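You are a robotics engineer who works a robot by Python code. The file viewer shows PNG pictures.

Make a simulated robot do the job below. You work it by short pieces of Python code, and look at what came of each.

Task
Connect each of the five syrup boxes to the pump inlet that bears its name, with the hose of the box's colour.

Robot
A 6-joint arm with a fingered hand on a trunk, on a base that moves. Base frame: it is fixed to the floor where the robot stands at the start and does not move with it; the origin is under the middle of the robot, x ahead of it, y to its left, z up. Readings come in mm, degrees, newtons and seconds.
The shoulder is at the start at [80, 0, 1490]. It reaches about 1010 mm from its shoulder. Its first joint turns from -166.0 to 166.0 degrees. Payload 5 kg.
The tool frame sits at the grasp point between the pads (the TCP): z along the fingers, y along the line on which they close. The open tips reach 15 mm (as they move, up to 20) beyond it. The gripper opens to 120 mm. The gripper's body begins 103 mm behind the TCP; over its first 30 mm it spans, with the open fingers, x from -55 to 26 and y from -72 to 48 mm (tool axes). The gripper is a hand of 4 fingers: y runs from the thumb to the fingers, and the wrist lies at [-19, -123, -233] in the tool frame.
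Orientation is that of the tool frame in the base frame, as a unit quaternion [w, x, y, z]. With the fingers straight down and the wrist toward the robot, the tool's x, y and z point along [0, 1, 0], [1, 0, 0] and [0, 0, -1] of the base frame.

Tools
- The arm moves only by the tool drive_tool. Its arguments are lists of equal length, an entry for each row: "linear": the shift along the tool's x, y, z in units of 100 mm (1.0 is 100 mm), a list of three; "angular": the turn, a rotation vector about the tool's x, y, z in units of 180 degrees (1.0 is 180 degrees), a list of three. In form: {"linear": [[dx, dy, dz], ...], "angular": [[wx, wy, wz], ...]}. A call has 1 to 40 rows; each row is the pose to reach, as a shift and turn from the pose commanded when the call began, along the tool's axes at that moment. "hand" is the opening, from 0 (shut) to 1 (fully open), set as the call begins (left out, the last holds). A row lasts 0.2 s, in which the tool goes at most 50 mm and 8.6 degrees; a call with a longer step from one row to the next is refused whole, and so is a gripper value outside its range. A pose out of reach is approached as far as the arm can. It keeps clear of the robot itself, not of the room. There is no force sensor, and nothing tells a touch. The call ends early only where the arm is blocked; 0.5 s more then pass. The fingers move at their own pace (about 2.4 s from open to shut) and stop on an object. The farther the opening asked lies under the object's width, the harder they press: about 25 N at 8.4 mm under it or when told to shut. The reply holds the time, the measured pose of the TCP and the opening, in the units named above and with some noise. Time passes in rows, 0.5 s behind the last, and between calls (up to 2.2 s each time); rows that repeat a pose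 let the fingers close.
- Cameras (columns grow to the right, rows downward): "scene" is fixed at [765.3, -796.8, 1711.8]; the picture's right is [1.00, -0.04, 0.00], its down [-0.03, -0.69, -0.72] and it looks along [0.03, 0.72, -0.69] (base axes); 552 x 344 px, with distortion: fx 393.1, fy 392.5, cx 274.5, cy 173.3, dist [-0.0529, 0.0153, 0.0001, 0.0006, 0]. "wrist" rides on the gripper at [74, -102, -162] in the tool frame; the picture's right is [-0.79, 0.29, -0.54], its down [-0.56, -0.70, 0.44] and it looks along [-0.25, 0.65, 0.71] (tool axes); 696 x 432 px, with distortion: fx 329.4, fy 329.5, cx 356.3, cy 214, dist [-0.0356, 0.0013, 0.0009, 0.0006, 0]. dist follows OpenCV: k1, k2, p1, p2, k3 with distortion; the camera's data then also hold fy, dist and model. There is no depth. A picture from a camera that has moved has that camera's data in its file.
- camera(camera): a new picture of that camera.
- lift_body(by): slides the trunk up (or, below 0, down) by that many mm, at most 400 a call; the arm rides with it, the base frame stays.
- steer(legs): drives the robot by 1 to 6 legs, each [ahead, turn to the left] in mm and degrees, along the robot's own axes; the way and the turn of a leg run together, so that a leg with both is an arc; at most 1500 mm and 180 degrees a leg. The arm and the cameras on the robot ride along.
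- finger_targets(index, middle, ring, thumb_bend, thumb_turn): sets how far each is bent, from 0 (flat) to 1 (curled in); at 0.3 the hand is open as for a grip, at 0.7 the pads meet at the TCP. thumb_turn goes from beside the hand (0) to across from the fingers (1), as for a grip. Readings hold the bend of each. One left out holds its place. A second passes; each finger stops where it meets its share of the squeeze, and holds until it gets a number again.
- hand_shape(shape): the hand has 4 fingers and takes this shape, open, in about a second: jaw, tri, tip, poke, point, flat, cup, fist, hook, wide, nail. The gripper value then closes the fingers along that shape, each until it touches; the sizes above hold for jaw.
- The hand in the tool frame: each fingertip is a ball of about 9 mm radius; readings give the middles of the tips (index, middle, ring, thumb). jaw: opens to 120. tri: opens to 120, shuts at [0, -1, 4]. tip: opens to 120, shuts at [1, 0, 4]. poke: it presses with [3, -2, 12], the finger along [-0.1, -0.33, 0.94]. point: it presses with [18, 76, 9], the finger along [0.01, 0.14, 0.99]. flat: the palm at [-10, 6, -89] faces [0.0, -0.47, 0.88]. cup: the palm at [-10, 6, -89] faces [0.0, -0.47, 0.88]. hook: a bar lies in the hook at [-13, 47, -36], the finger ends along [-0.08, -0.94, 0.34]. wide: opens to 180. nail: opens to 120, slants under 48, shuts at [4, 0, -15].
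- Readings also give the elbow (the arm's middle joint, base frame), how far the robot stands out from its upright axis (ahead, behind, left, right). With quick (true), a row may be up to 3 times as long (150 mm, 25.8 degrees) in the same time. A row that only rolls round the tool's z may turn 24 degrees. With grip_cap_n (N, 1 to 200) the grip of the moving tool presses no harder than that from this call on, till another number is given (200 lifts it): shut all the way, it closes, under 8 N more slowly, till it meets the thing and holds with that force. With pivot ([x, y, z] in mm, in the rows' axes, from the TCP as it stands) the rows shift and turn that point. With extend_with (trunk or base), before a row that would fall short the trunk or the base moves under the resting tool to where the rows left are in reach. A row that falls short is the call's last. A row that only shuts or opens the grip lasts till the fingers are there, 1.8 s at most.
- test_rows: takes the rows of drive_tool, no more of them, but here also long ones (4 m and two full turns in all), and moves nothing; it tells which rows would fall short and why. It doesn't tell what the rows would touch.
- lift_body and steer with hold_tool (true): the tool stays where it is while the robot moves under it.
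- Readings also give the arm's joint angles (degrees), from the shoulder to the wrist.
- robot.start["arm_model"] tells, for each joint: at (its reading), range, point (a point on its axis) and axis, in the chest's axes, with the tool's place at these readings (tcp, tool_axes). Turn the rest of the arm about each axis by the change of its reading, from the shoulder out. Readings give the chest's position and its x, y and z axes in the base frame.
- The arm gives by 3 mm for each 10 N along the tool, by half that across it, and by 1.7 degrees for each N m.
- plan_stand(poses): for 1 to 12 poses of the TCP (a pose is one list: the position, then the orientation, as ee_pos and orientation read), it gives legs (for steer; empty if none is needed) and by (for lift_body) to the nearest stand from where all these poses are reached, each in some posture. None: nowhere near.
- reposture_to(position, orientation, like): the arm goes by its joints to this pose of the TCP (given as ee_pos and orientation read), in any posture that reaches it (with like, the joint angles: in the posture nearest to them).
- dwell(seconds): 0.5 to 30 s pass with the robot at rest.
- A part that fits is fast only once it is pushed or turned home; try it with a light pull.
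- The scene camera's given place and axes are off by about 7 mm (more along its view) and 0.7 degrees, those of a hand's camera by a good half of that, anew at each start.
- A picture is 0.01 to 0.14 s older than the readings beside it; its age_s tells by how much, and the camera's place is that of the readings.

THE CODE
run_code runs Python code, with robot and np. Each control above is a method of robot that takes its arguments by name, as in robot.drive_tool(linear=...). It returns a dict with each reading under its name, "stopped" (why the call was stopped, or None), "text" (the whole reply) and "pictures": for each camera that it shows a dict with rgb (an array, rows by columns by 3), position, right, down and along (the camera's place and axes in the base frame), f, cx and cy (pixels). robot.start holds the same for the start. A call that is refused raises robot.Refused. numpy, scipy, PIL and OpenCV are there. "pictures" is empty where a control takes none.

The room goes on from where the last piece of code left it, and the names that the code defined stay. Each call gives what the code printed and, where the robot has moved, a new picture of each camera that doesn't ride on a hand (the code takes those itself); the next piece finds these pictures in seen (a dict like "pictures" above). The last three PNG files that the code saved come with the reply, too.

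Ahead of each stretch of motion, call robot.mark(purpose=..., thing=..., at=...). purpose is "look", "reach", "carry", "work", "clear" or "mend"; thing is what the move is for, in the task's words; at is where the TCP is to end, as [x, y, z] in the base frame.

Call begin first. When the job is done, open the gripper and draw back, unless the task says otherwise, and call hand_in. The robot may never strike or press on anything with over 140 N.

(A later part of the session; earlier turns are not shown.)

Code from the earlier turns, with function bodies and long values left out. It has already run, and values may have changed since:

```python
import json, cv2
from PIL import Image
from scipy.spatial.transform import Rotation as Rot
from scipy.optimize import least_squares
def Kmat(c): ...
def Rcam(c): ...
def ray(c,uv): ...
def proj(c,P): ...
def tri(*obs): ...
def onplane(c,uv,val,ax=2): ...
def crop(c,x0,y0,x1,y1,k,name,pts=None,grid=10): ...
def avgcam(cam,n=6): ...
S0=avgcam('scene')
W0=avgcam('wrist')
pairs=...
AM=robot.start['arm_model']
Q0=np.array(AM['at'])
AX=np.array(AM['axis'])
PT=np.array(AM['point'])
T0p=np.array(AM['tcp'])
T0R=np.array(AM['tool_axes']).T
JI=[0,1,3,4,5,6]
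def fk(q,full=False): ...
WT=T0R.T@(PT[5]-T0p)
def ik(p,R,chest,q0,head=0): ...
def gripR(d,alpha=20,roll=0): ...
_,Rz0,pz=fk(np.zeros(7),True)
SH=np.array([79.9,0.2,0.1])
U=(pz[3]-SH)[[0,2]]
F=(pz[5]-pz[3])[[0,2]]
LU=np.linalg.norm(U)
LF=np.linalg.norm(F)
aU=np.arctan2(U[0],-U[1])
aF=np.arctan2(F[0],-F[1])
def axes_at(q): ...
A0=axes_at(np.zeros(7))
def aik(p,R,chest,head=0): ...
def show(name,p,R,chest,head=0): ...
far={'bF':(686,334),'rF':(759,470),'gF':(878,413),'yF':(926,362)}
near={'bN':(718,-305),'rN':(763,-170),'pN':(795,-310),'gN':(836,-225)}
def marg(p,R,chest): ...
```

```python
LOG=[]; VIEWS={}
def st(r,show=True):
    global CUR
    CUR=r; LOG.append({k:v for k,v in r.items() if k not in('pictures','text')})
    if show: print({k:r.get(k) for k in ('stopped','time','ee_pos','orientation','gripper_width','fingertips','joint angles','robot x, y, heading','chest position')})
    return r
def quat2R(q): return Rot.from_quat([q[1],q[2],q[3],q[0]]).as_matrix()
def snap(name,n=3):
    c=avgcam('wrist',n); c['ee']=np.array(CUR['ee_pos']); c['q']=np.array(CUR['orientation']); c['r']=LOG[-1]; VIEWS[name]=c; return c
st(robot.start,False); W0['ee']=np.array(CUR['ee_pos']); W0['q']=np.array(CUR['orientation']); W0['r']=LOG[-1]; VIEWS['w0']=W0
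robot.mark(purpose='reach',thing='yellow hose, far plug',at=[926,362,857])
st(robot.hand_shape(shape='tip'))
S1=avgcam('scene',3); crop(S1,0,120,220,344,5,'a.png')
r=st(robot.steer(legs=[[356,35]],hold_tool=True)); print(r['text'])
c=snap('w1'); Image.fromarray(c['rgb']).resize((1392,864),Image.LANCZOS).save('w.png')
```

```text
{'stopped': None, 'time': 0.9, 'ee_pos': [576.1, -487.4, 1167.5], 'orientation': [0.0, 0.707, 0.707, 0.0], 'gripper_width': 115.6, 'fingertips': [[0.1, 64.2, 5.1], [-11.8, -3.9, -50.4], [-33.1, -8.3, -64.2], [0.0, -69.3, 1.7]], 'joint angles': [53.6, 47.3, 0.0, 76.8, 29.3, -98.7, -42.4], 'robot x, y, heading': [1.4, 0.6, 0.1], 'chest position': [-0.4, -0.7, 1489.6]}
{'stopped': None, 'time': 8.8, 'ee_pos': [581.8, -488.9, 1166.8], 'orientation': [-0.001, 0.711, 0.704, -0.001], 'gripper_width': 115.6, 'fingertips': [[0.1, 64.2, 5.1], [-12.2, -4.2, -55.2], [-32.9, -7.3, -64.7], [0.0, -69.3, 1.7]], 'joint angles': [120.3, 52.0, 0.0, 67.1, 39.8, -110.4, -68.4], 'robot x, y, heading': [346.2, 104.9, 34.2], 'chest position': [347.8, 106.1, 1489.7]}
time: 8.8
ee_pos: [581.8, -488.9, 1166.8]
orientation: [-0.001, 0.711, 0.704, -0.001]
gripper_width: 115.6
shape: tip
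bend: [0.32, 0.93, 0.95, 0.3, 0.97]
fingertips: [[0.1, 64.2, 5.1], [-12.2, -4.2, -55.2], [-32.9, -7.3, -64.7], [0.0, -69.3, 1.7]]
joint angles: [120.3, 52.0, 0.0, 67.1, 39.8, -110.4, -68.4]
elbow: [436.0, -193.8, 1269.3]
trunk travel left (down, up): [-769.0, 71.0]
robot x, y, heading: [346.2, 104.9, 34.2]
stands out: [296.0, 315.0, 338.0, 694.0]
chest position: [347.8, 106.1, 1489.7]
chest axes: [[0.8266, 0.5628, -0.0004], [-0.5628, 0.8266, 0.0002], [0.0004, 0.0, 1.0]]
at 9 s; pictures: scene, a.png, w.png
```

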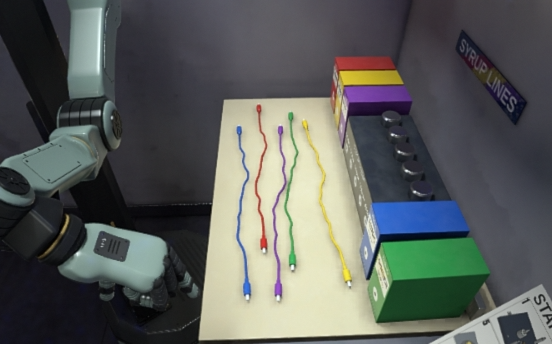

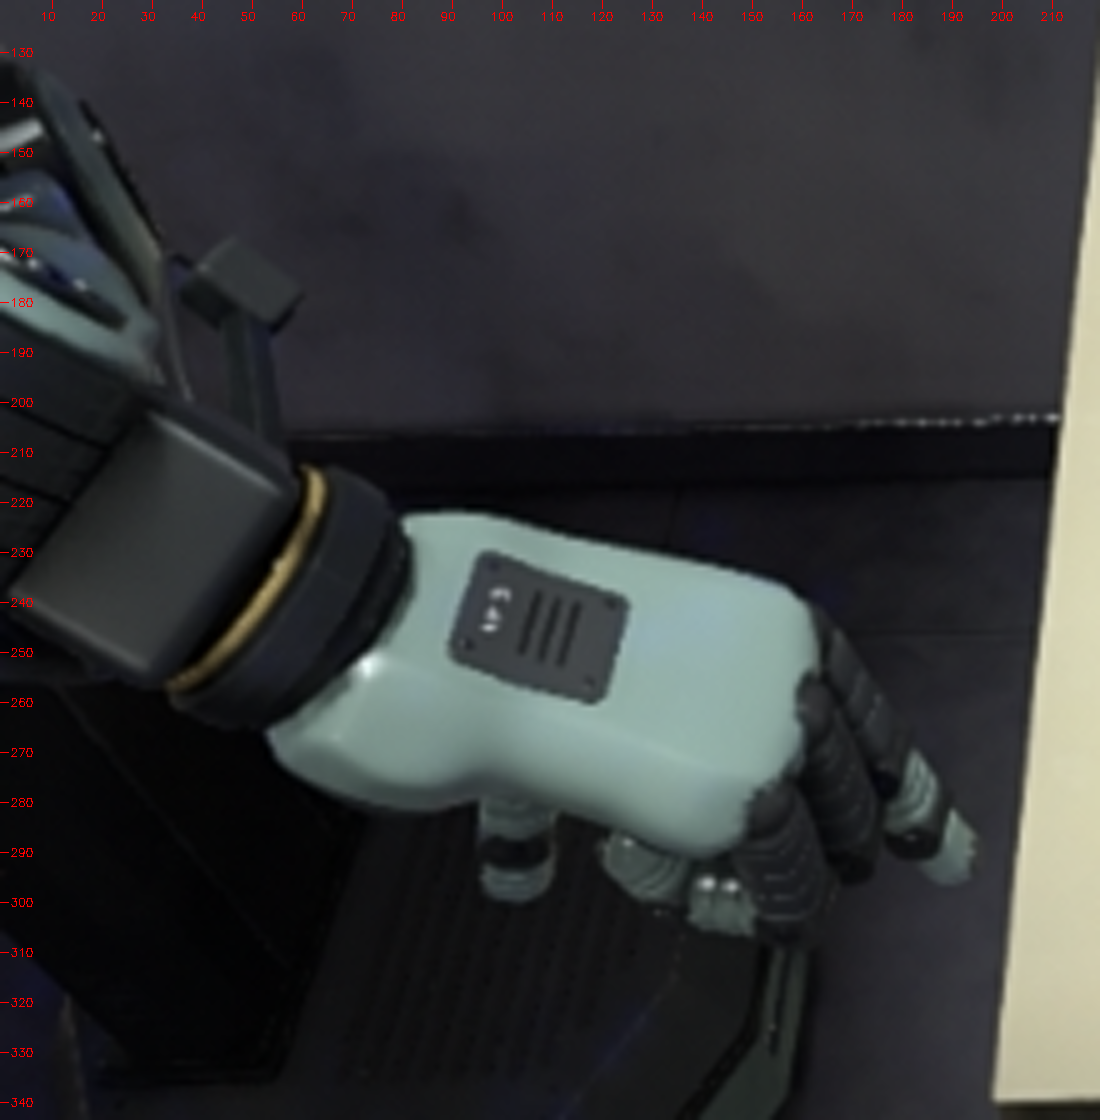

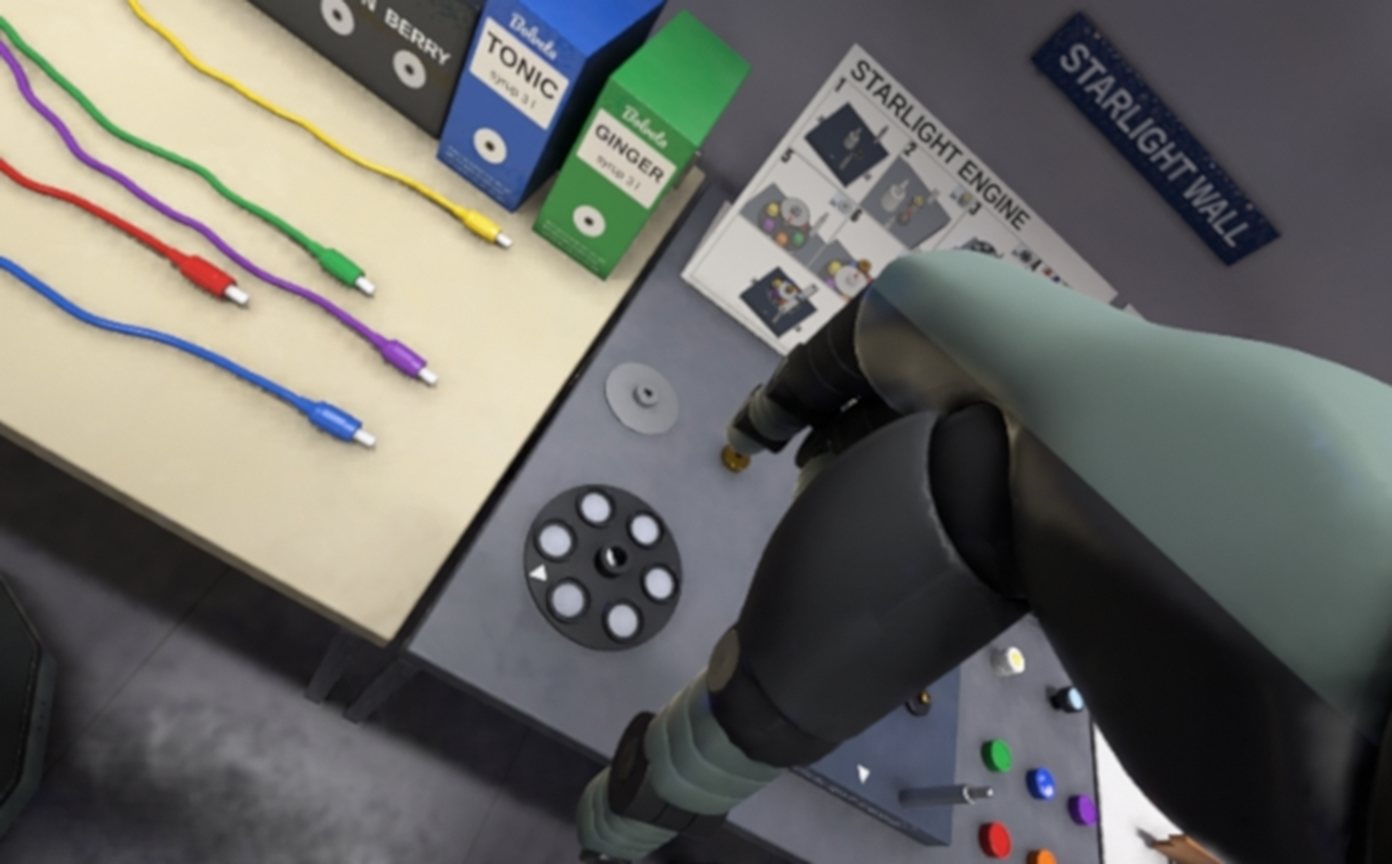

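```python
from scipy.spatial.transform import Slerp
from scipy.interpolate import CubicSpline
for k in ('ginger','bluepin','tabcorner'):
    P=onplane(W0,pairs[k][1],{'ginger':895,'bluepin':850,'tabcorner':840}[k]); print(k,proj(VIEWS['w1'],P)*2)
CMD=[np.array(CUR['ee_pos']),quat2R(CUR['orientation'])]
def chest(): return np.array(CUR['chest position']),CUR['robot x, y, heading'][2]
def plan(wps,v=42,w=7.5,start=None,ease=True):
    "smooth path through waypoints [(p,R),...]; returns list of poses, one a row"
    P=[(start or CMD)[0]]+[np.array(a[0],float) for a in wps]; Rs=[(start or CMD)[1]]+[a[1] for a in wps]
    rots=Rot.from_matrix(np.array(Rs))
    seg=[max(np.linalg.norm(P[i+1]-P[i])/v,np.degrees((rots[i].inv()*rots[i+1]).magnitude())/w,1e-3) for i in range(len(P)-1)]
    t=np.r_[0,np.cumsum(seg)]
    from scipy.interpolate import PchipInterpolator
    fp=PchipInterpolator(t,np.array(P)); fr=Slerp(t,rots)
    tt=np.linspace(0,t[-1],400); pp=fp(tt); rr=fr(tt)
    ds=np.maximum(np.linalg.norm(np.diff(pp,axis=0),axis=1)/v,np.degrees((rr[:-1].inv()*rr[1:]).magnitude())/w); s=np.r_[0,np.cumsum(ds+1e-9)]
    L=s[-1]
    if ease and L>1.5:
        n=int(np.ceil(L+1)); sp=np.ones(n); sp[0]=.6; sp[-1]=.4
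    else:
        n=max(1,int(np.ceil(L))); sp=np.ones(n)
    ss=np.cumsum(sp)/sp.sum()*L; ts=np.clip(np.interp(ss,s,tt),0,t[-1])
    return [(fp(x),fr(x).as_matrix()) for x in ts]
def rows(poses):
    p0,R0=CMD
    return dict(linear=[(R0.T@(p-p0)/100).tolist() for p,R in poses],angular=[(Rot.from_matrix(R0.T@R).as_rotvec()/np.pi).tolist() for p,R in poses])
def check(poses):
    ch,h=chest(); out=[]
    for p,R in poses:
        s=aik(p,R,ch,h); out.append(s[1][JI] if s else np.full(6,np.nan))
    out=np.array(out); print(len(poses),'rows; q min',np.min(out,0).round(),'max',np.max(out,0).round(),'end',out[-1].round())
    return out
def run(poses,show=True,**kw):
    global CMD
    r=robot.drive_tool(**rows(poses),**kw); st(r,False)
    p=np.array(r['ee_pos']); R=quat2R(r['orientation'])
    e=p-poses[-1][0]; ea=np.degrees(Rot.from_matrix(R@poses[-1][1].T).as_rotvec())
    CMD=[np.array(poses[-1][0]),poses[-1][1]]
    if r['stopped'] or np.linalg.norm(e)>15: CMD=[p,R]; print(r['text'])
    if show: print('t',r['time'],'stopped',r['stopped'],'ee',p,'err',e,ea,'w',r['gripper_width'],'tips',r['fingertips'][0],r['fingertips'][3],'q',r['joint angles'],'chest z',r['chest position'][2])
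    return r
def go(wps,v=42,w=7.5,**kw): return run(plan(wps,v,w),**kw)
def big(c,name,k=2): Image.fromarray(c['rgb']).resize((c['rgb'].shape[1]*k,c['rgb'].shape[0]*k),Image.LANCZOS).save(name)
ps=plan([((760,-240,1060),gripR([0,1,0],8))]); check(ps); print(robot.test_rows(**rows(ps))['text'])
```

```text
ginger [587.1  222.34]
bluepin [362.37 439.42]
tabcorner [386.62 647.56]
9 rows; q min [  97.   23.   72.   38. -113.  -66.] max [ 119.   49.  101.   40. -108.  -43.] end [  97.   23.  101.   38. -108.  -43.]
every row is in reach
fingertips at the last pose, as now bent (base frame): [[823.0, -238.0, 1057.0], [755.0, -259.0, 1114.0], [751.0, -281.0, 1121.0], [689.0, -239.0, 1059.0]]
at 9 s; pictures: scene
```

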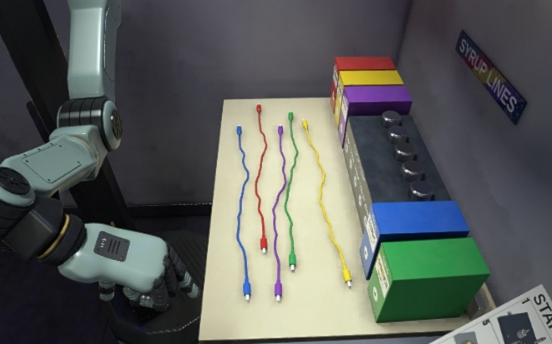

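```python
robot.mark(purpose='reach',thing='yellow hose, far plug',at=[926,362,857])
go([((770,-230,1040),gripR([0,1,0],10))],hand=0.38); big(snap('w2'),'a.png')
go([((830,20,985),gripR([0,1,0],20))]); big(snap('w3'),'b.png')
go([((875,260,950),gripR([0,1,0],24))]); big(snap('w4'),'c.png')
```

```text
t 11.3 stopped None ee [ 768.1 -229.2 1041.9] err [-1.9  0.8  1.9] [ 0.06 -0.15 -0.09] w 46.2 tips [-0.3, 32.8, 5.5] [-0.1, -33.3, 2.8] q [96.5, 21.7, 0.0, 99.3, 38.4, -105.6, -43.1] chest z 1490.1
t 13.3 stopped None ee [829.4  20.8 988.5] err [-0.6  0.8  3.5] [-0.21 -0.07 -0.09] w 46.2 tips [-0.3, 32.8, 5.5] [-0.1, -33.3, 2.8] q [72.1, 1.6, 0.0, 114.8, 35.7, -93.3, -21.6] chest z 1490.1
t 15.0 stopped None ee [873.9 261.3 952.7] err [-1.1  1.3  2.7] [-0.09 -0.05 -0.18] w 46.2 tips [-0.3, 32.8, 5.5] [-0.1, -33.3, 2.8] q [34.6, -4.9, 0.0, 114.3, 20.2, -71.2, 7.9] chest z 1490.1
at 15 s; pictures: scene, a.png, b.png, c.png
```

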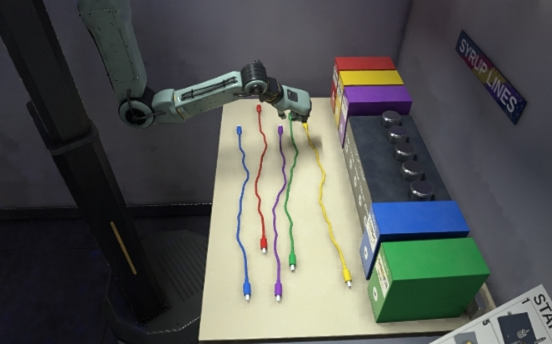

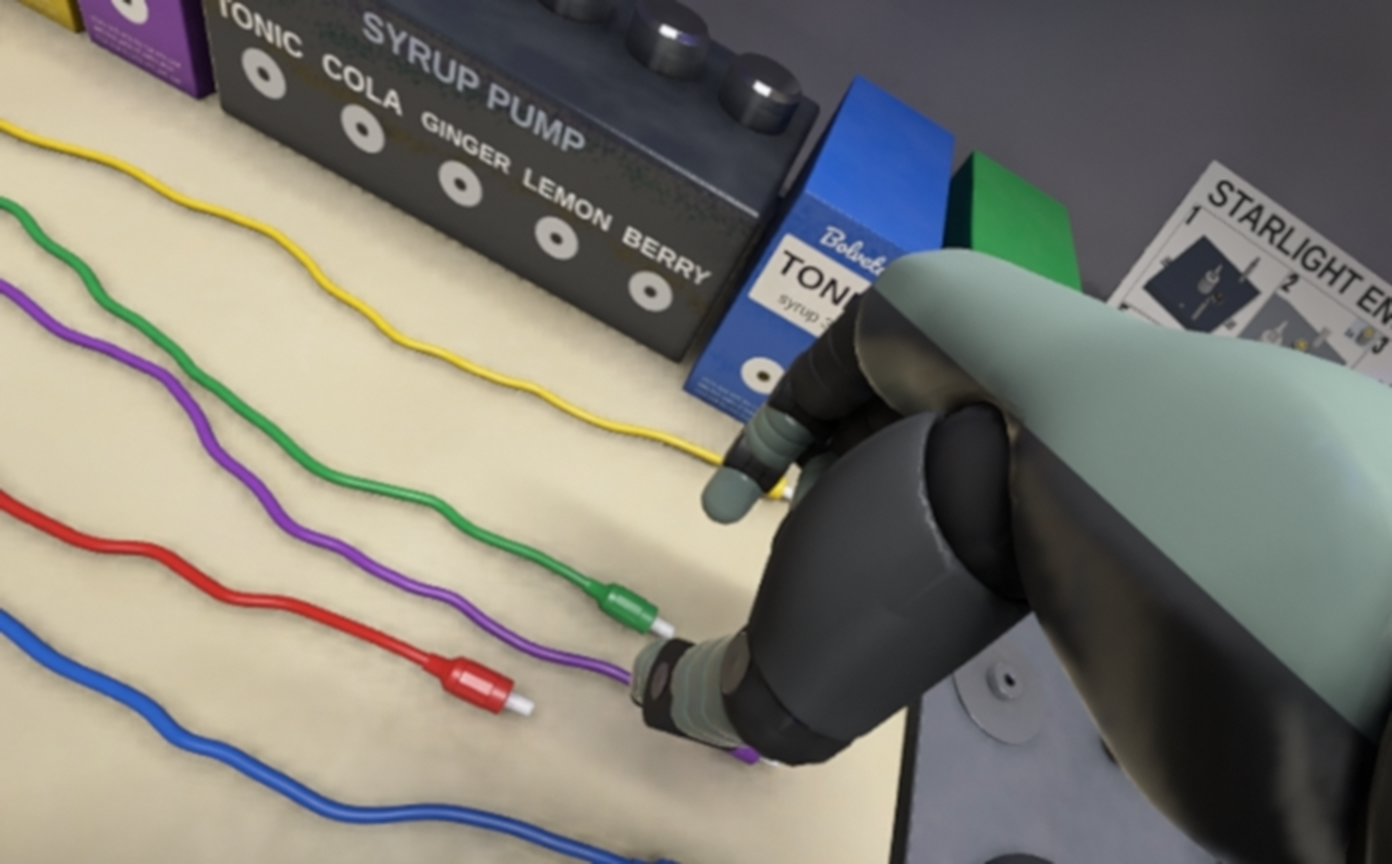

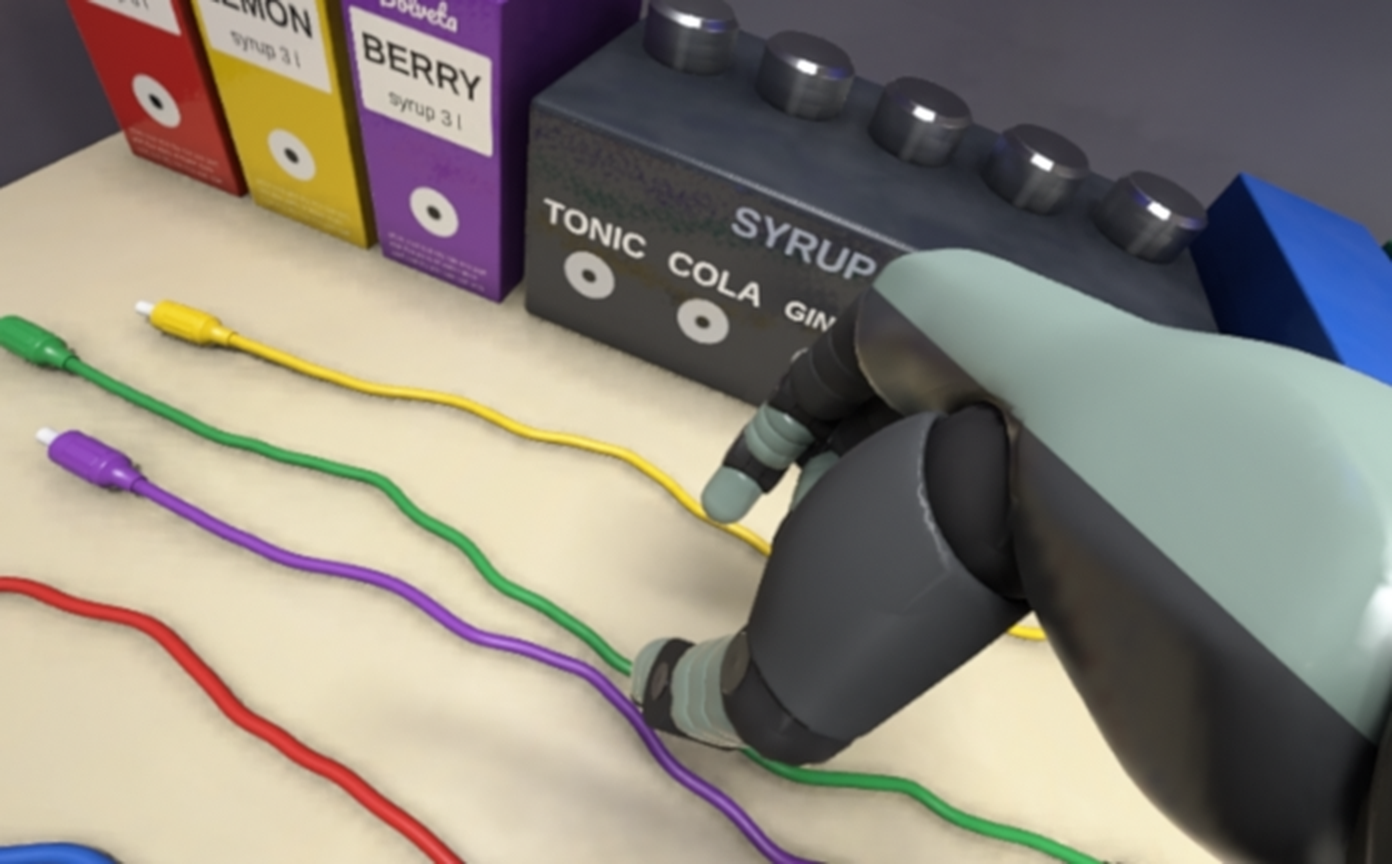

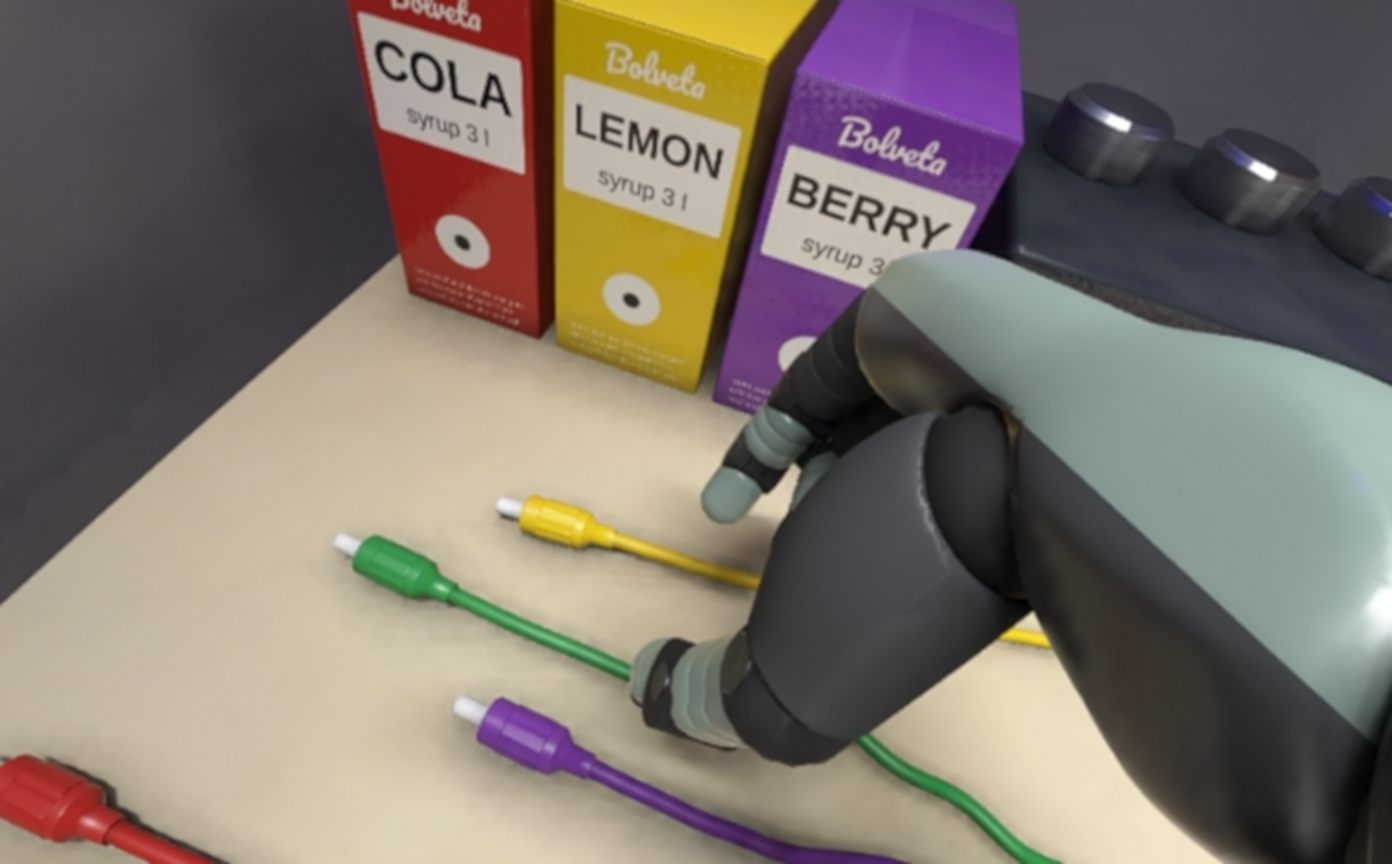

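```python
c=VIEWS['w4']
crop(c,155,235,335,400,7,'a.png'); crop(c,200,95,345,180,9,'b.png')
for k,v in VIEWS.items():
    R=quat2R(v['q']); print(k,R.T@(v['position']-v['ee']),(Rcam(v)@R).ravel()*1000)
```

```text
w0 [  73.7 -101.7 -159.6] [-790.4   289.   -540.13 -558.86 -701.28  442.59 -250.88  651.68  715.8 ]
w1 [  74.9  -101.4  -160.22] [-788.77  288.5  -542.78 -561.16 -698.35  444.3  -250.87  655.04  712.74]
w2 [  73.79 -101.11 -160.45] [-789.42  289.   -541.57 -560.08 -700.21  442.74 -251.26  652.83  714.62]
w3 [  72.48 -100.72 -159.07] [-788.43  290.4  -542.26 -561.06 -700.9   440.41 -252.17  651.47  715.54]
w4 [  74.28 -102.67 -159.46] [-788.45  291.03 -541.9  -561.53 -700.15  441.   -251.07  651.99  715.45]
at 15 s; pictures: a.png, b.png
```

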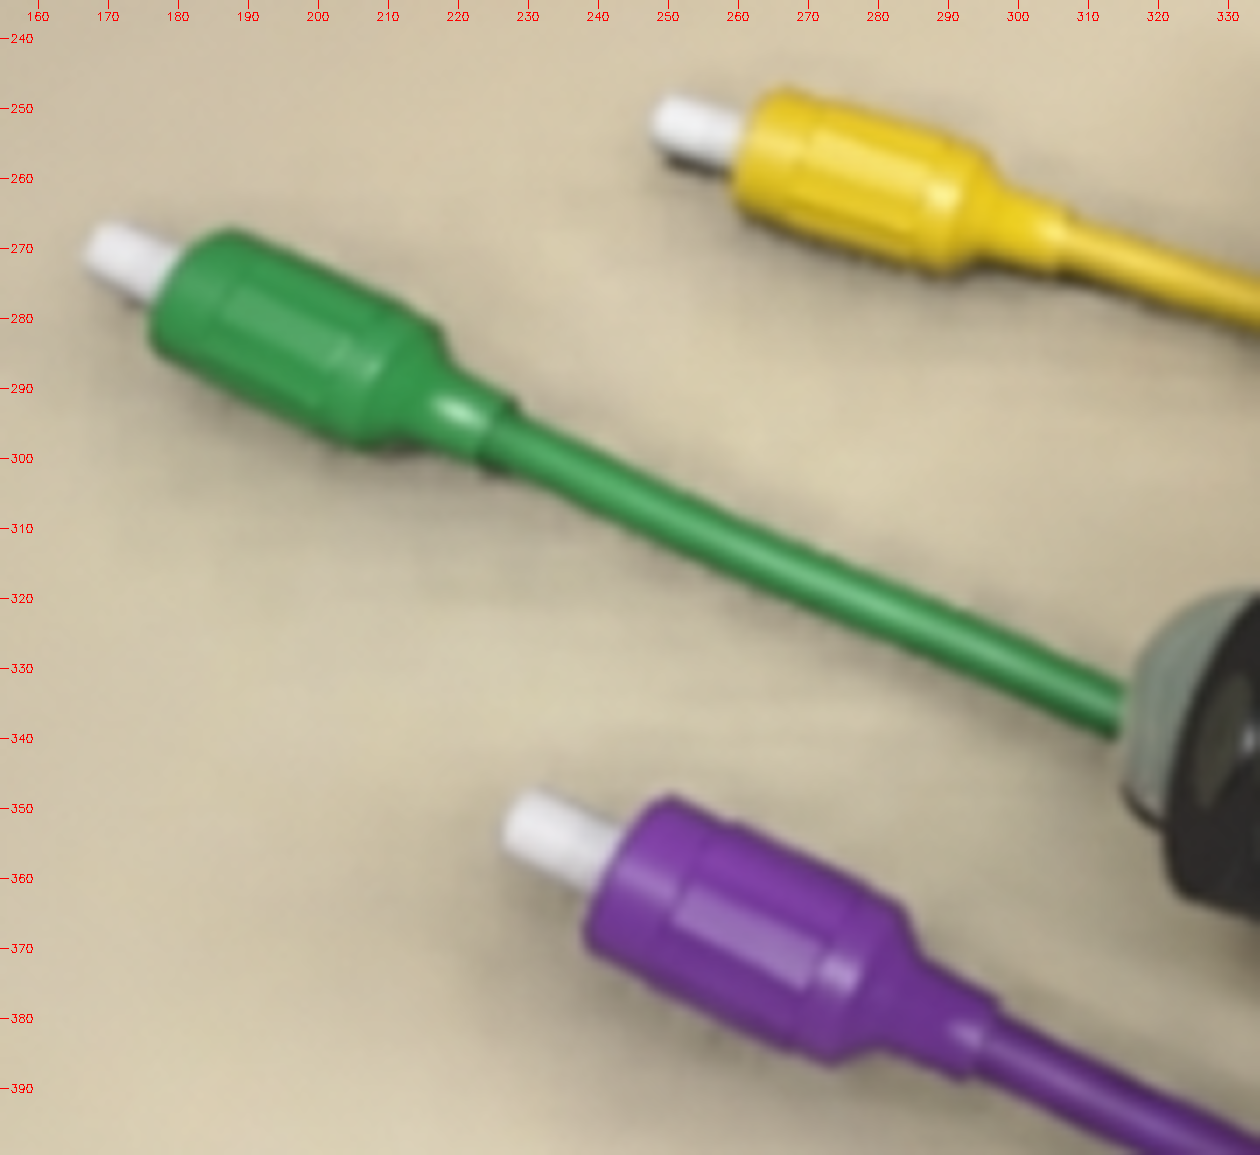

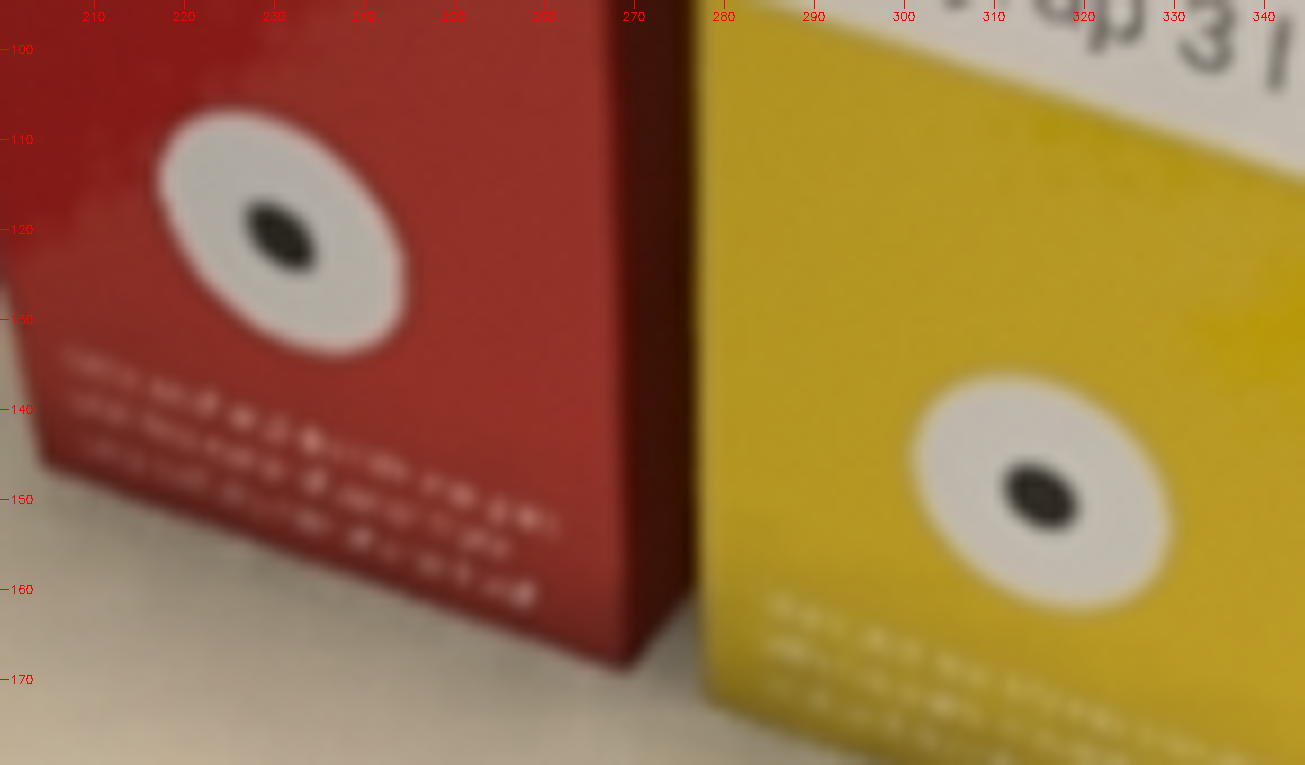

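```python
ps=[robot.camera(camera='wrist')['pictures']['wrist'] for i in range(4)]
for p in ps: print(p['position'],p['along']*1000,p['age_s'],np.abs(p['rgb'].astype(float)-ps[0]['rgb']).mean())
print(VIEWS['w4']['position'],VIEWS['w4']['along']*1000)
from scipy.ndimage import map_coordinates, gaussian_filter
def ring_edges(c,uv,rmax=22,n=48):
    "sub-pixel outline of the pale ring around uv"
    img=c['rgb'].astype(float); g=img.min(2)
    uv=np.array(uv,float)
    for it in range(3):
        pts=[]
        for a in np.arange(n)*2*np.pi/n:
            rr=np.arange(0,rmax,0.1); xs=uv[0]+rr*np.cos(a); ys=uv[1]+rr*np.sin(a)
            if xs.min()<0 or ys.min()<0: 
                ok=(xs>=0)&(ys>=0); rr,xs,ys=rr[ok],xs[ok],ys[ok]
            if len(rr)<40: continue
            v=map_coordinates(g,[ys,xs],order=1,mode='nearest'); 
            hi=v[:int(len(v)*0.6)].max(); lo0=v.min()
            i0=np.argmax(v>hi-0.15*(hi-lo0)); j=i0+np.argmax(v[i0:]<(hi+v[i0:].min())/2)
            if j<=i0 or j+25>=len(v): continue
            h=v[max(i0,j-25):j].max(); l=v[j:j+25].min(); m=(h+l)/2
            k=max(i0,j-25)+np.argmax(v[max(i0,j-25):j+25]<m)
            if k<1 or h-l<25: continue
            r=rr[k-1]+0.1*(v[k-1]-m)/(v[k-1]-v[k]+1e-9); pts.append(uv+r*np.array([np.cos(a),np.sin(a)]))
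        pts=np.array(pts)
        for _ in range(3):
            (cx,cy),(A,B),ang=cv2.fitEllipse(pts.astype(np.float32)); t=np.radians(ang); d=pts-[cx,cy]
            u=d@[np.cos(t),np.sin(t)]/(A/2); w=d@[-np.sin(t),np.cos(t)]/(B/2); e=(np.hypot(u,w)-1)*(A+B)/4
            keep=np.abs(e)<max(0.3,2.5*np.median(np.abs(e))); pts=pts[keep]
        uv=np.array([cx,cy])
    return uv,pts,(A,B,np.std(e))
SK={'w0':{'pLEMON':(174,8),'pBERRY':(209,35),'TONIC':(249,73),'GINGER':(297,110)},
'w1':{'pLEMON':(169,8),'pBERRY':(204,35),'TONIC':(245,73),'GINGER':(294,110)},
'w2':{'pTONIC':(131.5,37),'pCOLA':(181,64),'pGINGER':(230,92),'pLEMON':(278,119),'pBERRY':(325,145.5)},
'w3':{'COLA':(78,50),'LEMON':(146,77),'BERRY':(217,106),'pTONIC':(294.5,137),'pCOLA':(351,160.5)},
'w4':{'COLA':(231,120.5),'LEMON':(315.5,149.7)}}
RING={}
for v,d in SK.items():
    for k,uv in d.items():
        u,pts,info=ring_edges(VIEWS[v],uv); RING[v,k]=(u,pts); print(v,k,u,len(pts),np.array(info))
for k in sorted({k for v,k in RING}):
    ob=[(VIEWS[v],RING[v,k2][0]) for v,k2 in RING if k2==k]
    if len(ob)>1: print(k,*tri(*ob))
```

```text
[ 771.1  264.9 1128.5] [ 652.8   58.4 -755.3] 0.028 0.0
[ 771.1  264.9 1128.5] [ 652.8   58.4 -755.3] 0.028 1.4197686072087412
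[ 771.1  264.9 1128.5] [ 652.8   58.4 -755.3] 0.028 14.73545812934582
[ 771.1  264.9 1128.5] [ 652.8   58.4 -755.3] 0.028 6.299893793458209
[ 771.1  264.9 1128.5] [ 652.8   58.4 -755.3]
w0 pLEMON [173.62   7.51] 36 [12.85 21.94  0.05]
w0 pBERRY [209.    34.59] 48 [13.03 20.31  0.05]
w0 TONIC [248.57  72.67] 48 [13.36 19.31  0.05]
w0 GINGER [297.2  110.16] 48 [13.15 17.36  0.03]
w1 pLEMON [168.26   6.97] 35 [12.96 22.    0.04]
w1 pBERRY [204.27  34.11] 48 [13.12 20.63  0.05]
w1 TONIC [244.57  72.42] 48 [13.44 19.66  0.03]
w1 GINGER [294.08 110.05] 48 [13.19 17.57  0.03]
w2 pTONIC [131.46  36.2 ] 48 [15.38 29.26  0.06]
w2 pCOLA [180.89  63.87] 48 [16.13 27.66  0.04]
w2 pGINGER [229.72  91.31] 48 [16.82 26.03  0.04]
w2 pLEMON [277.81 118.47] 48 [17.34 24.35  0.04]
w2 pBERRY [324.79 145.15] 48 [17.54 23.18  0.04]
w3 COLA [77.67 49.97] 48 [14.29 32.07  0.06]
w3 LEMON [145.4   76.96] 48 [15.93 30.67  0.04]
w3 BERRY [216.55 105.56] 48 [17.89 29.21  0.04]
w3 pTONIC [294.24 137.04] 48 [19.59 27.72  0.06]
w3 pCOLA [351.   160.19] 48 [20.5  26.86  0.07]
w4 COLA [230.92 120.28] 48 [20.07 32.25  0.07]
w4 LEMON [315.27 149.2 ] 48 [22.7  31.05  0.04]
COLA [1044.62  455.16  890.85] [1.2, 1.2]
GINGER [1472.62 -329.81  509.56] [0.2, 0.2]
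LEMON [1041.49  351.65  893.13] [1.2, 1.2]
TONIC [1330.05 -161.22  628.73] [0.5, 0.5]
pBERRY [1034.46 -155.66  889.04] [2.5, 0.8, 3.2]
pCOLA [1030.91   67.33  898.76] [0.7, 0.7]
pLEMON [1038.7   -77.99  886.09] [2.3, 0.8, 3.1]
pTONIC [1031.7   141.92  898.48] [0.6, 0.6]
at 15 s; pictures: none, as the robot has not moved
```

```python
def undist(c,pts): return cv2.undistortPoints(np.array(pts,float).reshape(-1,1,2),Kmat(c),np.array(c['dist'],float)).reshape(-1,2)
def corr(c,he,dv=np.zeros(6)):
    "camera with mounting correction he (in camera axes: mm, deg) and per-view correction"
    R=Rcam(c); x=np.array(he)+dv; Rn=Rot.from_rotvec(np.radians(x[3:])).as_matrix().T@R
    o=dict(c); o['position']=np.array(c['position'])+R.T@x[:3]; o['right'],o['down'],o['along']=Rn; return o
SOCK={'COLA':[1044,455,891],'LEMON':[1042,352,891],'BERRY':[1040,250,891],'pTONIC':[1036,143,891],'pCOLA':[1036,69,891],'pGINGER':[1036,-5,891],'pLEMON':[1036,-80,891],'pBERRY':[1034,-155,891],'TONIC':[1015,-245,891],'GINGER':[1012,-358,891]}
SOCK={k:np.array(v,float) for k,v in SOCK.items()}
names=list(SOCK); HE=np.zeros(6); DV={}; YAW={k:0. for k in names}; RAD=16.
def ba(sp=0.7,sa=0.13,verbose=True):
    global HE,RAD,DV,COVS
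    vs=sorted({v for v,k in RING}); und={key:undist(VIEWS[key[0]],p[::3]) for key,(u,p) in RING.items()}
    x0=np.r_[HE,RAD,np.concatenate([np.r_[SOCK[k],YAW[k]] for k in names]),np.concatenate([DV.get(v,np.zeros(6)) for v in vs])]
    def f(x):
        he=x[:6]; rad=x[6]; S=x[7:47].reshape(10,4); dv=x[47:].reshape(-1,6); res=[he[:3]/3.,he[3:]/0.35,(dv[:,:3]/sp).ravel(),(dv[:,3:]/sa).ravel(),S[:,3]/4]
        res.append((S[:,2]-S[:,2].mean())/1.0); res.append((S[3:8,3]-S[3:8,3].mean())/0.02)
        res.append(np.diff(S[3:8,:3],2,axis=0).ravel()/0.1); res.append(np.diff(S[3:8,2])/0.05)
        ya=np.radians(S[5,3]); res.append([(S[3,:3]-S[7,:3])@[np.cos(ya),np.sin(ya),0]/0.1])
        cams={v:corr(VIEWS[v],he,dv[i]) for i,v in enumerate(vs)}
        for (v,k),u in und.items():
            c=cams[v]; s=S[names.index(k)]; Rm=np.array([c['right'],c['down'],c['along']]); n=np.array([np.cos(np.radians(s[3])),np.sin(np.radians(s[3])),0])
            d=np.c_[u,np.ones(len(u))]@Rm; t=((s[:3]-c['position'])@n)/(d@n); X=c['position']+d*t[:,None]-s[:3]; rr=np.linalg.norm(X,axis=1)
            e=X/rr[:,None]; Xc=(s[:3]+X-c['position'])@Rm.T; tg=np.cross(n,e)
            pj=lambda Y:Y[:,:2]/Y[:,2:]
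            a=pj(Xc+e@Rm.T*.01)-pj(Xc); b=pj(Xc+tg@Rm.T*.01)-pj(Xc); g=np.abs(a[:,0]*b[:,1]-a[:,1]*b[:,0])/np.linalg.norm(b,axis=1)*100*c['f']
            res.append((rr-rad)*g/0.2)
        return np.concatenate(res)
    r=least_squares(f,x0,loss='soft_l1',f_scale=2); x=r.x; HE=x[:6]; RAD=x[6]; sd=np.sqrt(np.diag(np.linalg.inv(r.jac.T@r.jac)))
    for i,k in enumerate(names): SOCK[k]=x[7+4*i:10+4*i]; YAW[k]=x[10+4*i]
    DV={v:x[47+6*i:53+6*i] for i,v in enumerate(vs)}
    if verbose:
        print('cost',r.cost,'n',len(r.fun),'HE',HE,'sd',sd[:6],'rad',RAD,sd[6])
        for i,k in enumerate(names): print(f'{k:8s}',SOCK[k],round(YAW[k],1),'sd',sd[7+4*i:11+4*i])
        if verbose>1:
            for v in vs: print(v,DV[v])
ba(verbose=2)
```

```text
cost 21.373564125374884 n 387 HE [-1.81 -0.14  0.68  0.81  0.16  0.37] sd [2.7  2.95 3.   0.16 0.13 0.11] rad 16.32219634711326 0.05633506185238258
COLA     [1042.84  452.36  901.37] -0.3 sd [3.48 3.08 3.63 0.35]
LEMON    [1041.01  351.94  901.53] -0.7 sd [3.34 2.9  3.55 0.4 ]
BERRY    [1039.33  251.74  901.57] -0.3 sd [3.52 2.93 3.7  0.59]
pTONIC   [1037.93  146.66  901.29] -0.9 sd [3.35 2.8  3.61 0.15]
pCOLA    [1036.77   71.5   901.29] -0.9 sd [3.34 2.78 3.61 0.15]
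pGINGER  [1035.6    -3.65  901.3 ] -0.9 sd [3.34 2.78 3.61 0.15]
pLEMON   [1034.42  -78.82  901.3 ] -0.9 sd [3.36 2.81 3.61 0.15]
pBERRY   [1033.23 -153.98  901.3 ] -0.9 sd [3.38 2.86 3.61 0.15]
TONIC    [1011.32 -252.99  902.56] 0.5 sd [3.68 2.93 3.79 0.83]
GINGER   [1010.33 -364.72  901.57] 0.9 sd [3.7  3.04 3.75 0.95]
w0 [-0.05 -0.34  0.25  0.09  0.11  0.  ]
w1 [ 0.06  0.33  0.05 -0.04 -0.01  0.07]
w2 [ 0.12  0.3  -0.02 -0.06  0.01 -0.03]
w3 [-0.38 -0.2  -0.43  0.07 -0.14  0.  ]
w4 [ 0.15 -0.1   0.18  0.02  0.04 -0.  ]
at 15 s; pictures: none, as the robot has not moved
```

```python
SHAPE=dict(rp=4.,lp=15.,R=9.,L=29.,lt=6.,rs=4.6,ls=10.,rs2=4.0)
def profile(S): return np.array([[S['lp'],0],[S['lp'],S['rp']-.6],[S['lp']-.6,S['rp']],[0,S['rp']],[0,S['R']-.5],[-.5,S['R']],[-S['L'],S['R']],[-S['L']-S['lt'],S['rs']],[-S['L']-S['lt']-S['ls'],S['rs2']],[-S['L']-S['lt']-S['ls'],0]])
def sdf(sr,pf):
    a=pf[:-1]; b=pf[1:]; ab=b-a; ap=sr[...,None,:]-a; t=np.clip((ap*ab).sum(-1)/(ab*ab).sum(-1),0,1); d=np.linalg.norm(ap-t[...,None]*ab,axis=-1).min(-1)
    s=sr[...,0]; ins=(s<pf[0,0])&(s>pf[-1,0])&(sr[...,1]<np.interp(s,(pf[1:-1,0]-np.arange(len(pf)-2)*1e-6)[::-1],pf[1:-1,1][::-1]))
    return np.where(ins,-d,d)
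def basis(d):
    a=np.cross(d,[0,0,1.]) if abs(d[2])<.9 else np.cross(d,[1.,0,0]); a/=np.linalg.norm(a); return a,np.cross(d,a)
def outline(c,p,d,S,step=1.0):
    pf=profile(S)[1:-1]; a,b=basis(d); th=np.arange(48)*np.pi/24; cir=np.outer(np.cos(th),a)+np.outer(np.sin(th),b)
    C=[proj(c,p+s*d+r*cir) for s,r in pf]; lo=np.floor(np.min(np.concatenate(C),0))-3; hi=np.max(np.concatenate(C),0)+3; k=12
    m=np.zeros((int((hi[1]-lo[1])*k),int((hi[0]-lo[0])*k)),np.uint8); mb=m.copy()
    for i in range(len(C)-1):
        h=cv2.convexHull(((np.r_[C[i],C[i+1]]-lo)*k).round().astype(np.int32)); cv2.fillConvexPoly(m,h,1)
        if i>=2: cv2.fillConvexPoly(mb,h,1)
    ct=max(cv2.findContours(m,cv2.RETR_EXTERNAL,cv2.CHAIN_APPROX_NONE)[0],key=len)[:,0]; isb=mb[ct[:,1],ct[:,0]]>0
    from scipy.ndimage import gaussian_filter1d
    cs=gaussian_filter1d(ct.astype(float),5,axis=0,mode='wrap'); t=np.roll(cs,-4,0)-np.roll(cs,4,0); t/=np.linalg.norm(t,axis=1)[:,None]; n=np.c_[-t[:,1],t[:,0]]
    i=np.arange(0,len(ct),int(k*step)); P=cs[i]; n=n[i]; q=(P+n*3).round().astype(int)
    if m[q[:,1],q[:,0]].mean()>.5: n=-n
    return P/k+lo,n,isb[i]
FEAT={'red':[1,-.65,-.5],'green':[-.75,1,-.3],'blue':[-.55,-.3,1],'yellow':[.45,.4,-1],'purple':[.35,-1,.75]}
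def rays(c,uv):
    d=np.c_[undist(c,uv),np.ones(len(uv))]@Rcam(c); return d/np.linalg.norm(d,axis=1)[:,None]
def closest(o,D,p,d):
    w=o-p; b=D@d; t=(b*(w@d)-D@w)/(1-b*b); return t,(w+D*t[:,None])@d
def find_edges(c,p,d,col,S,rng=2.5,mask=None,smin=-38):
    P,n,isb=outline(c,p,d,S); img=c['rgb'].astype(float); fb=img@FEAT[col]; fp=img[...,2]*1.0-0.3*img[...,0]; tt=np.arange(-rng-1,rng+1.01,.1); out=[]
    _,s=closest(c['position'],rays(c,P),p,d)
    for q,m,b,si in zip(P,n,isb,s):
        if si<smin or not(4<q[0]<img.shape[1]-4 and 4<q[1]<img.shape[0]-4): continue
        if mask is not None and mask[int(round(q[1])),int(round(q[0]))]: continue
        v=map_coordinates(fb if b else fp,[q[1]+tt*m[1],q[0]+tt*m[0]],order=1,mode='nearest'); g=v[:-16]-v[16:]; tg=tt[8:-8]; j=np.argmax(g)
        if j in(0,len(g)-1) or g[j]<(12 if b else 7): continue
        ww=np.clip(g-0.7*g[j],0,None)*(np.abs(tg-tg[j])<1.2); out.append([*(q+m*(ww@tg)/ww.sum()),b])
    return np.array(out).reshape(-1,3)
def edge_res(c,D,p,d,S):
    o=c['position']; t,_=closest(o,D,p,d); ts=t[:,None]+np.linspace(-14,14,57); X=o+D[:,None]*ts[...,None]-p; s=X@d; r=np.linalg.norm(X-s[...,None]*d,axis=-1)
    return sdf(np.stack([s,r],-1),profile(S)).min(1)/t*c['f']
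def dirv(yaw,pit): y,p=np.radians([yaw,pit]); return np.array([np.cos(y)*np.cos(p),np.sin(y)*np.cos(p),np.sin(p)])
def cam(v): return corr(VIEWS[v],HE,DV.get(v,np.zeros(6)))
def overlay(c,p,d,name,E=None,k=10,S=None,m=14):
    P,n,isb=outline(c,p,d,S or SHAPE,0.7); H,W_=c['rgb'].shape[:2]; x0,y0=np.maximum(P.min(0).astype(int)-m,0); x1,y1=np.minimum(P.max(0).astype(int)+m,[W_,H]); im=crop(c,x0,y0,x1,y1,k,None)
    for q in P: cv2.circle(im,(int((q[0]-x0+.5)*k),int((q[1]-y0+.5)*k)),1,(0,0,0),-1)
    if E is not None:
        for q in E: cv2.circle(im,(int((q[0]-x0+.5)*k),int((q[1]-y0+.5)*k)),2,(0,255,255),-1)
    if name: Image.fromarray(im).save(name)
    return im
def montage(ims,name,cols=2):
    h=max(i.shape[0] for i in ims); w=max(i.shape[1] for i in ims); r=(len(ims)+cols-1)//cols; M=np.zeros((r*h,cols*w,3),np.uint8)
    for j,i in enumerate(ims): M[j//cols*h:j//cols*h+i.shape[0],j%cols*w:j%cols*w+i.shape[1]]=i
    Image.fromarray(M).save(name)
PL={}
for col,a,b,a4,b4 in (('yellow',(69,154),(116,169.5),(248.5,251.5),(306,269)),('purple',(19.5,217),(70,242.5),(227.5,351.5),(294,382.5)),('green',None,(35,181),(168,270),(226,296.5))):
    B,e=tri((cam('w3'),b),(cam('w4'),b4)); A=onplane(cam('w4'),a4,B[2]); print(col,B,e,A,np.linalg.norm(A-B), tri((cam('w3'),a),(cam('w4'),a4)) if a else '')
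    d=(A-B)/np.linalg.norm(A-B); PL[col]=np.r_[A-15*d,np.degrees(np.arctan2(d[1],d[0])),0]
montage([overlay(cam(v),PL[c][:3],dirv(*PL[c][3:]),None,k=7) for c in PL for v in('w3','w4')],'a.png')
```

```text
yellow [928.68 313.28 853.77] [0.1, 0.1] [925.21 370.71 853.77] 57.53502240176768 (array([924.75, 370.76, 853.52]), [0.5, 0.5])
purple [834.45 284.6  850.7 ] [0.2, 0.2] [837.72 342.12 850.7 ] 57.61171925572396 (array([836.68, 341.18, 854.19]), [0.2, 0.2])
green [876.76 365.53 854.72] [0.1, 0.1] [880.2  423.69 854.72] 58.256605714174896
at 15 s; pictures: a.png
```

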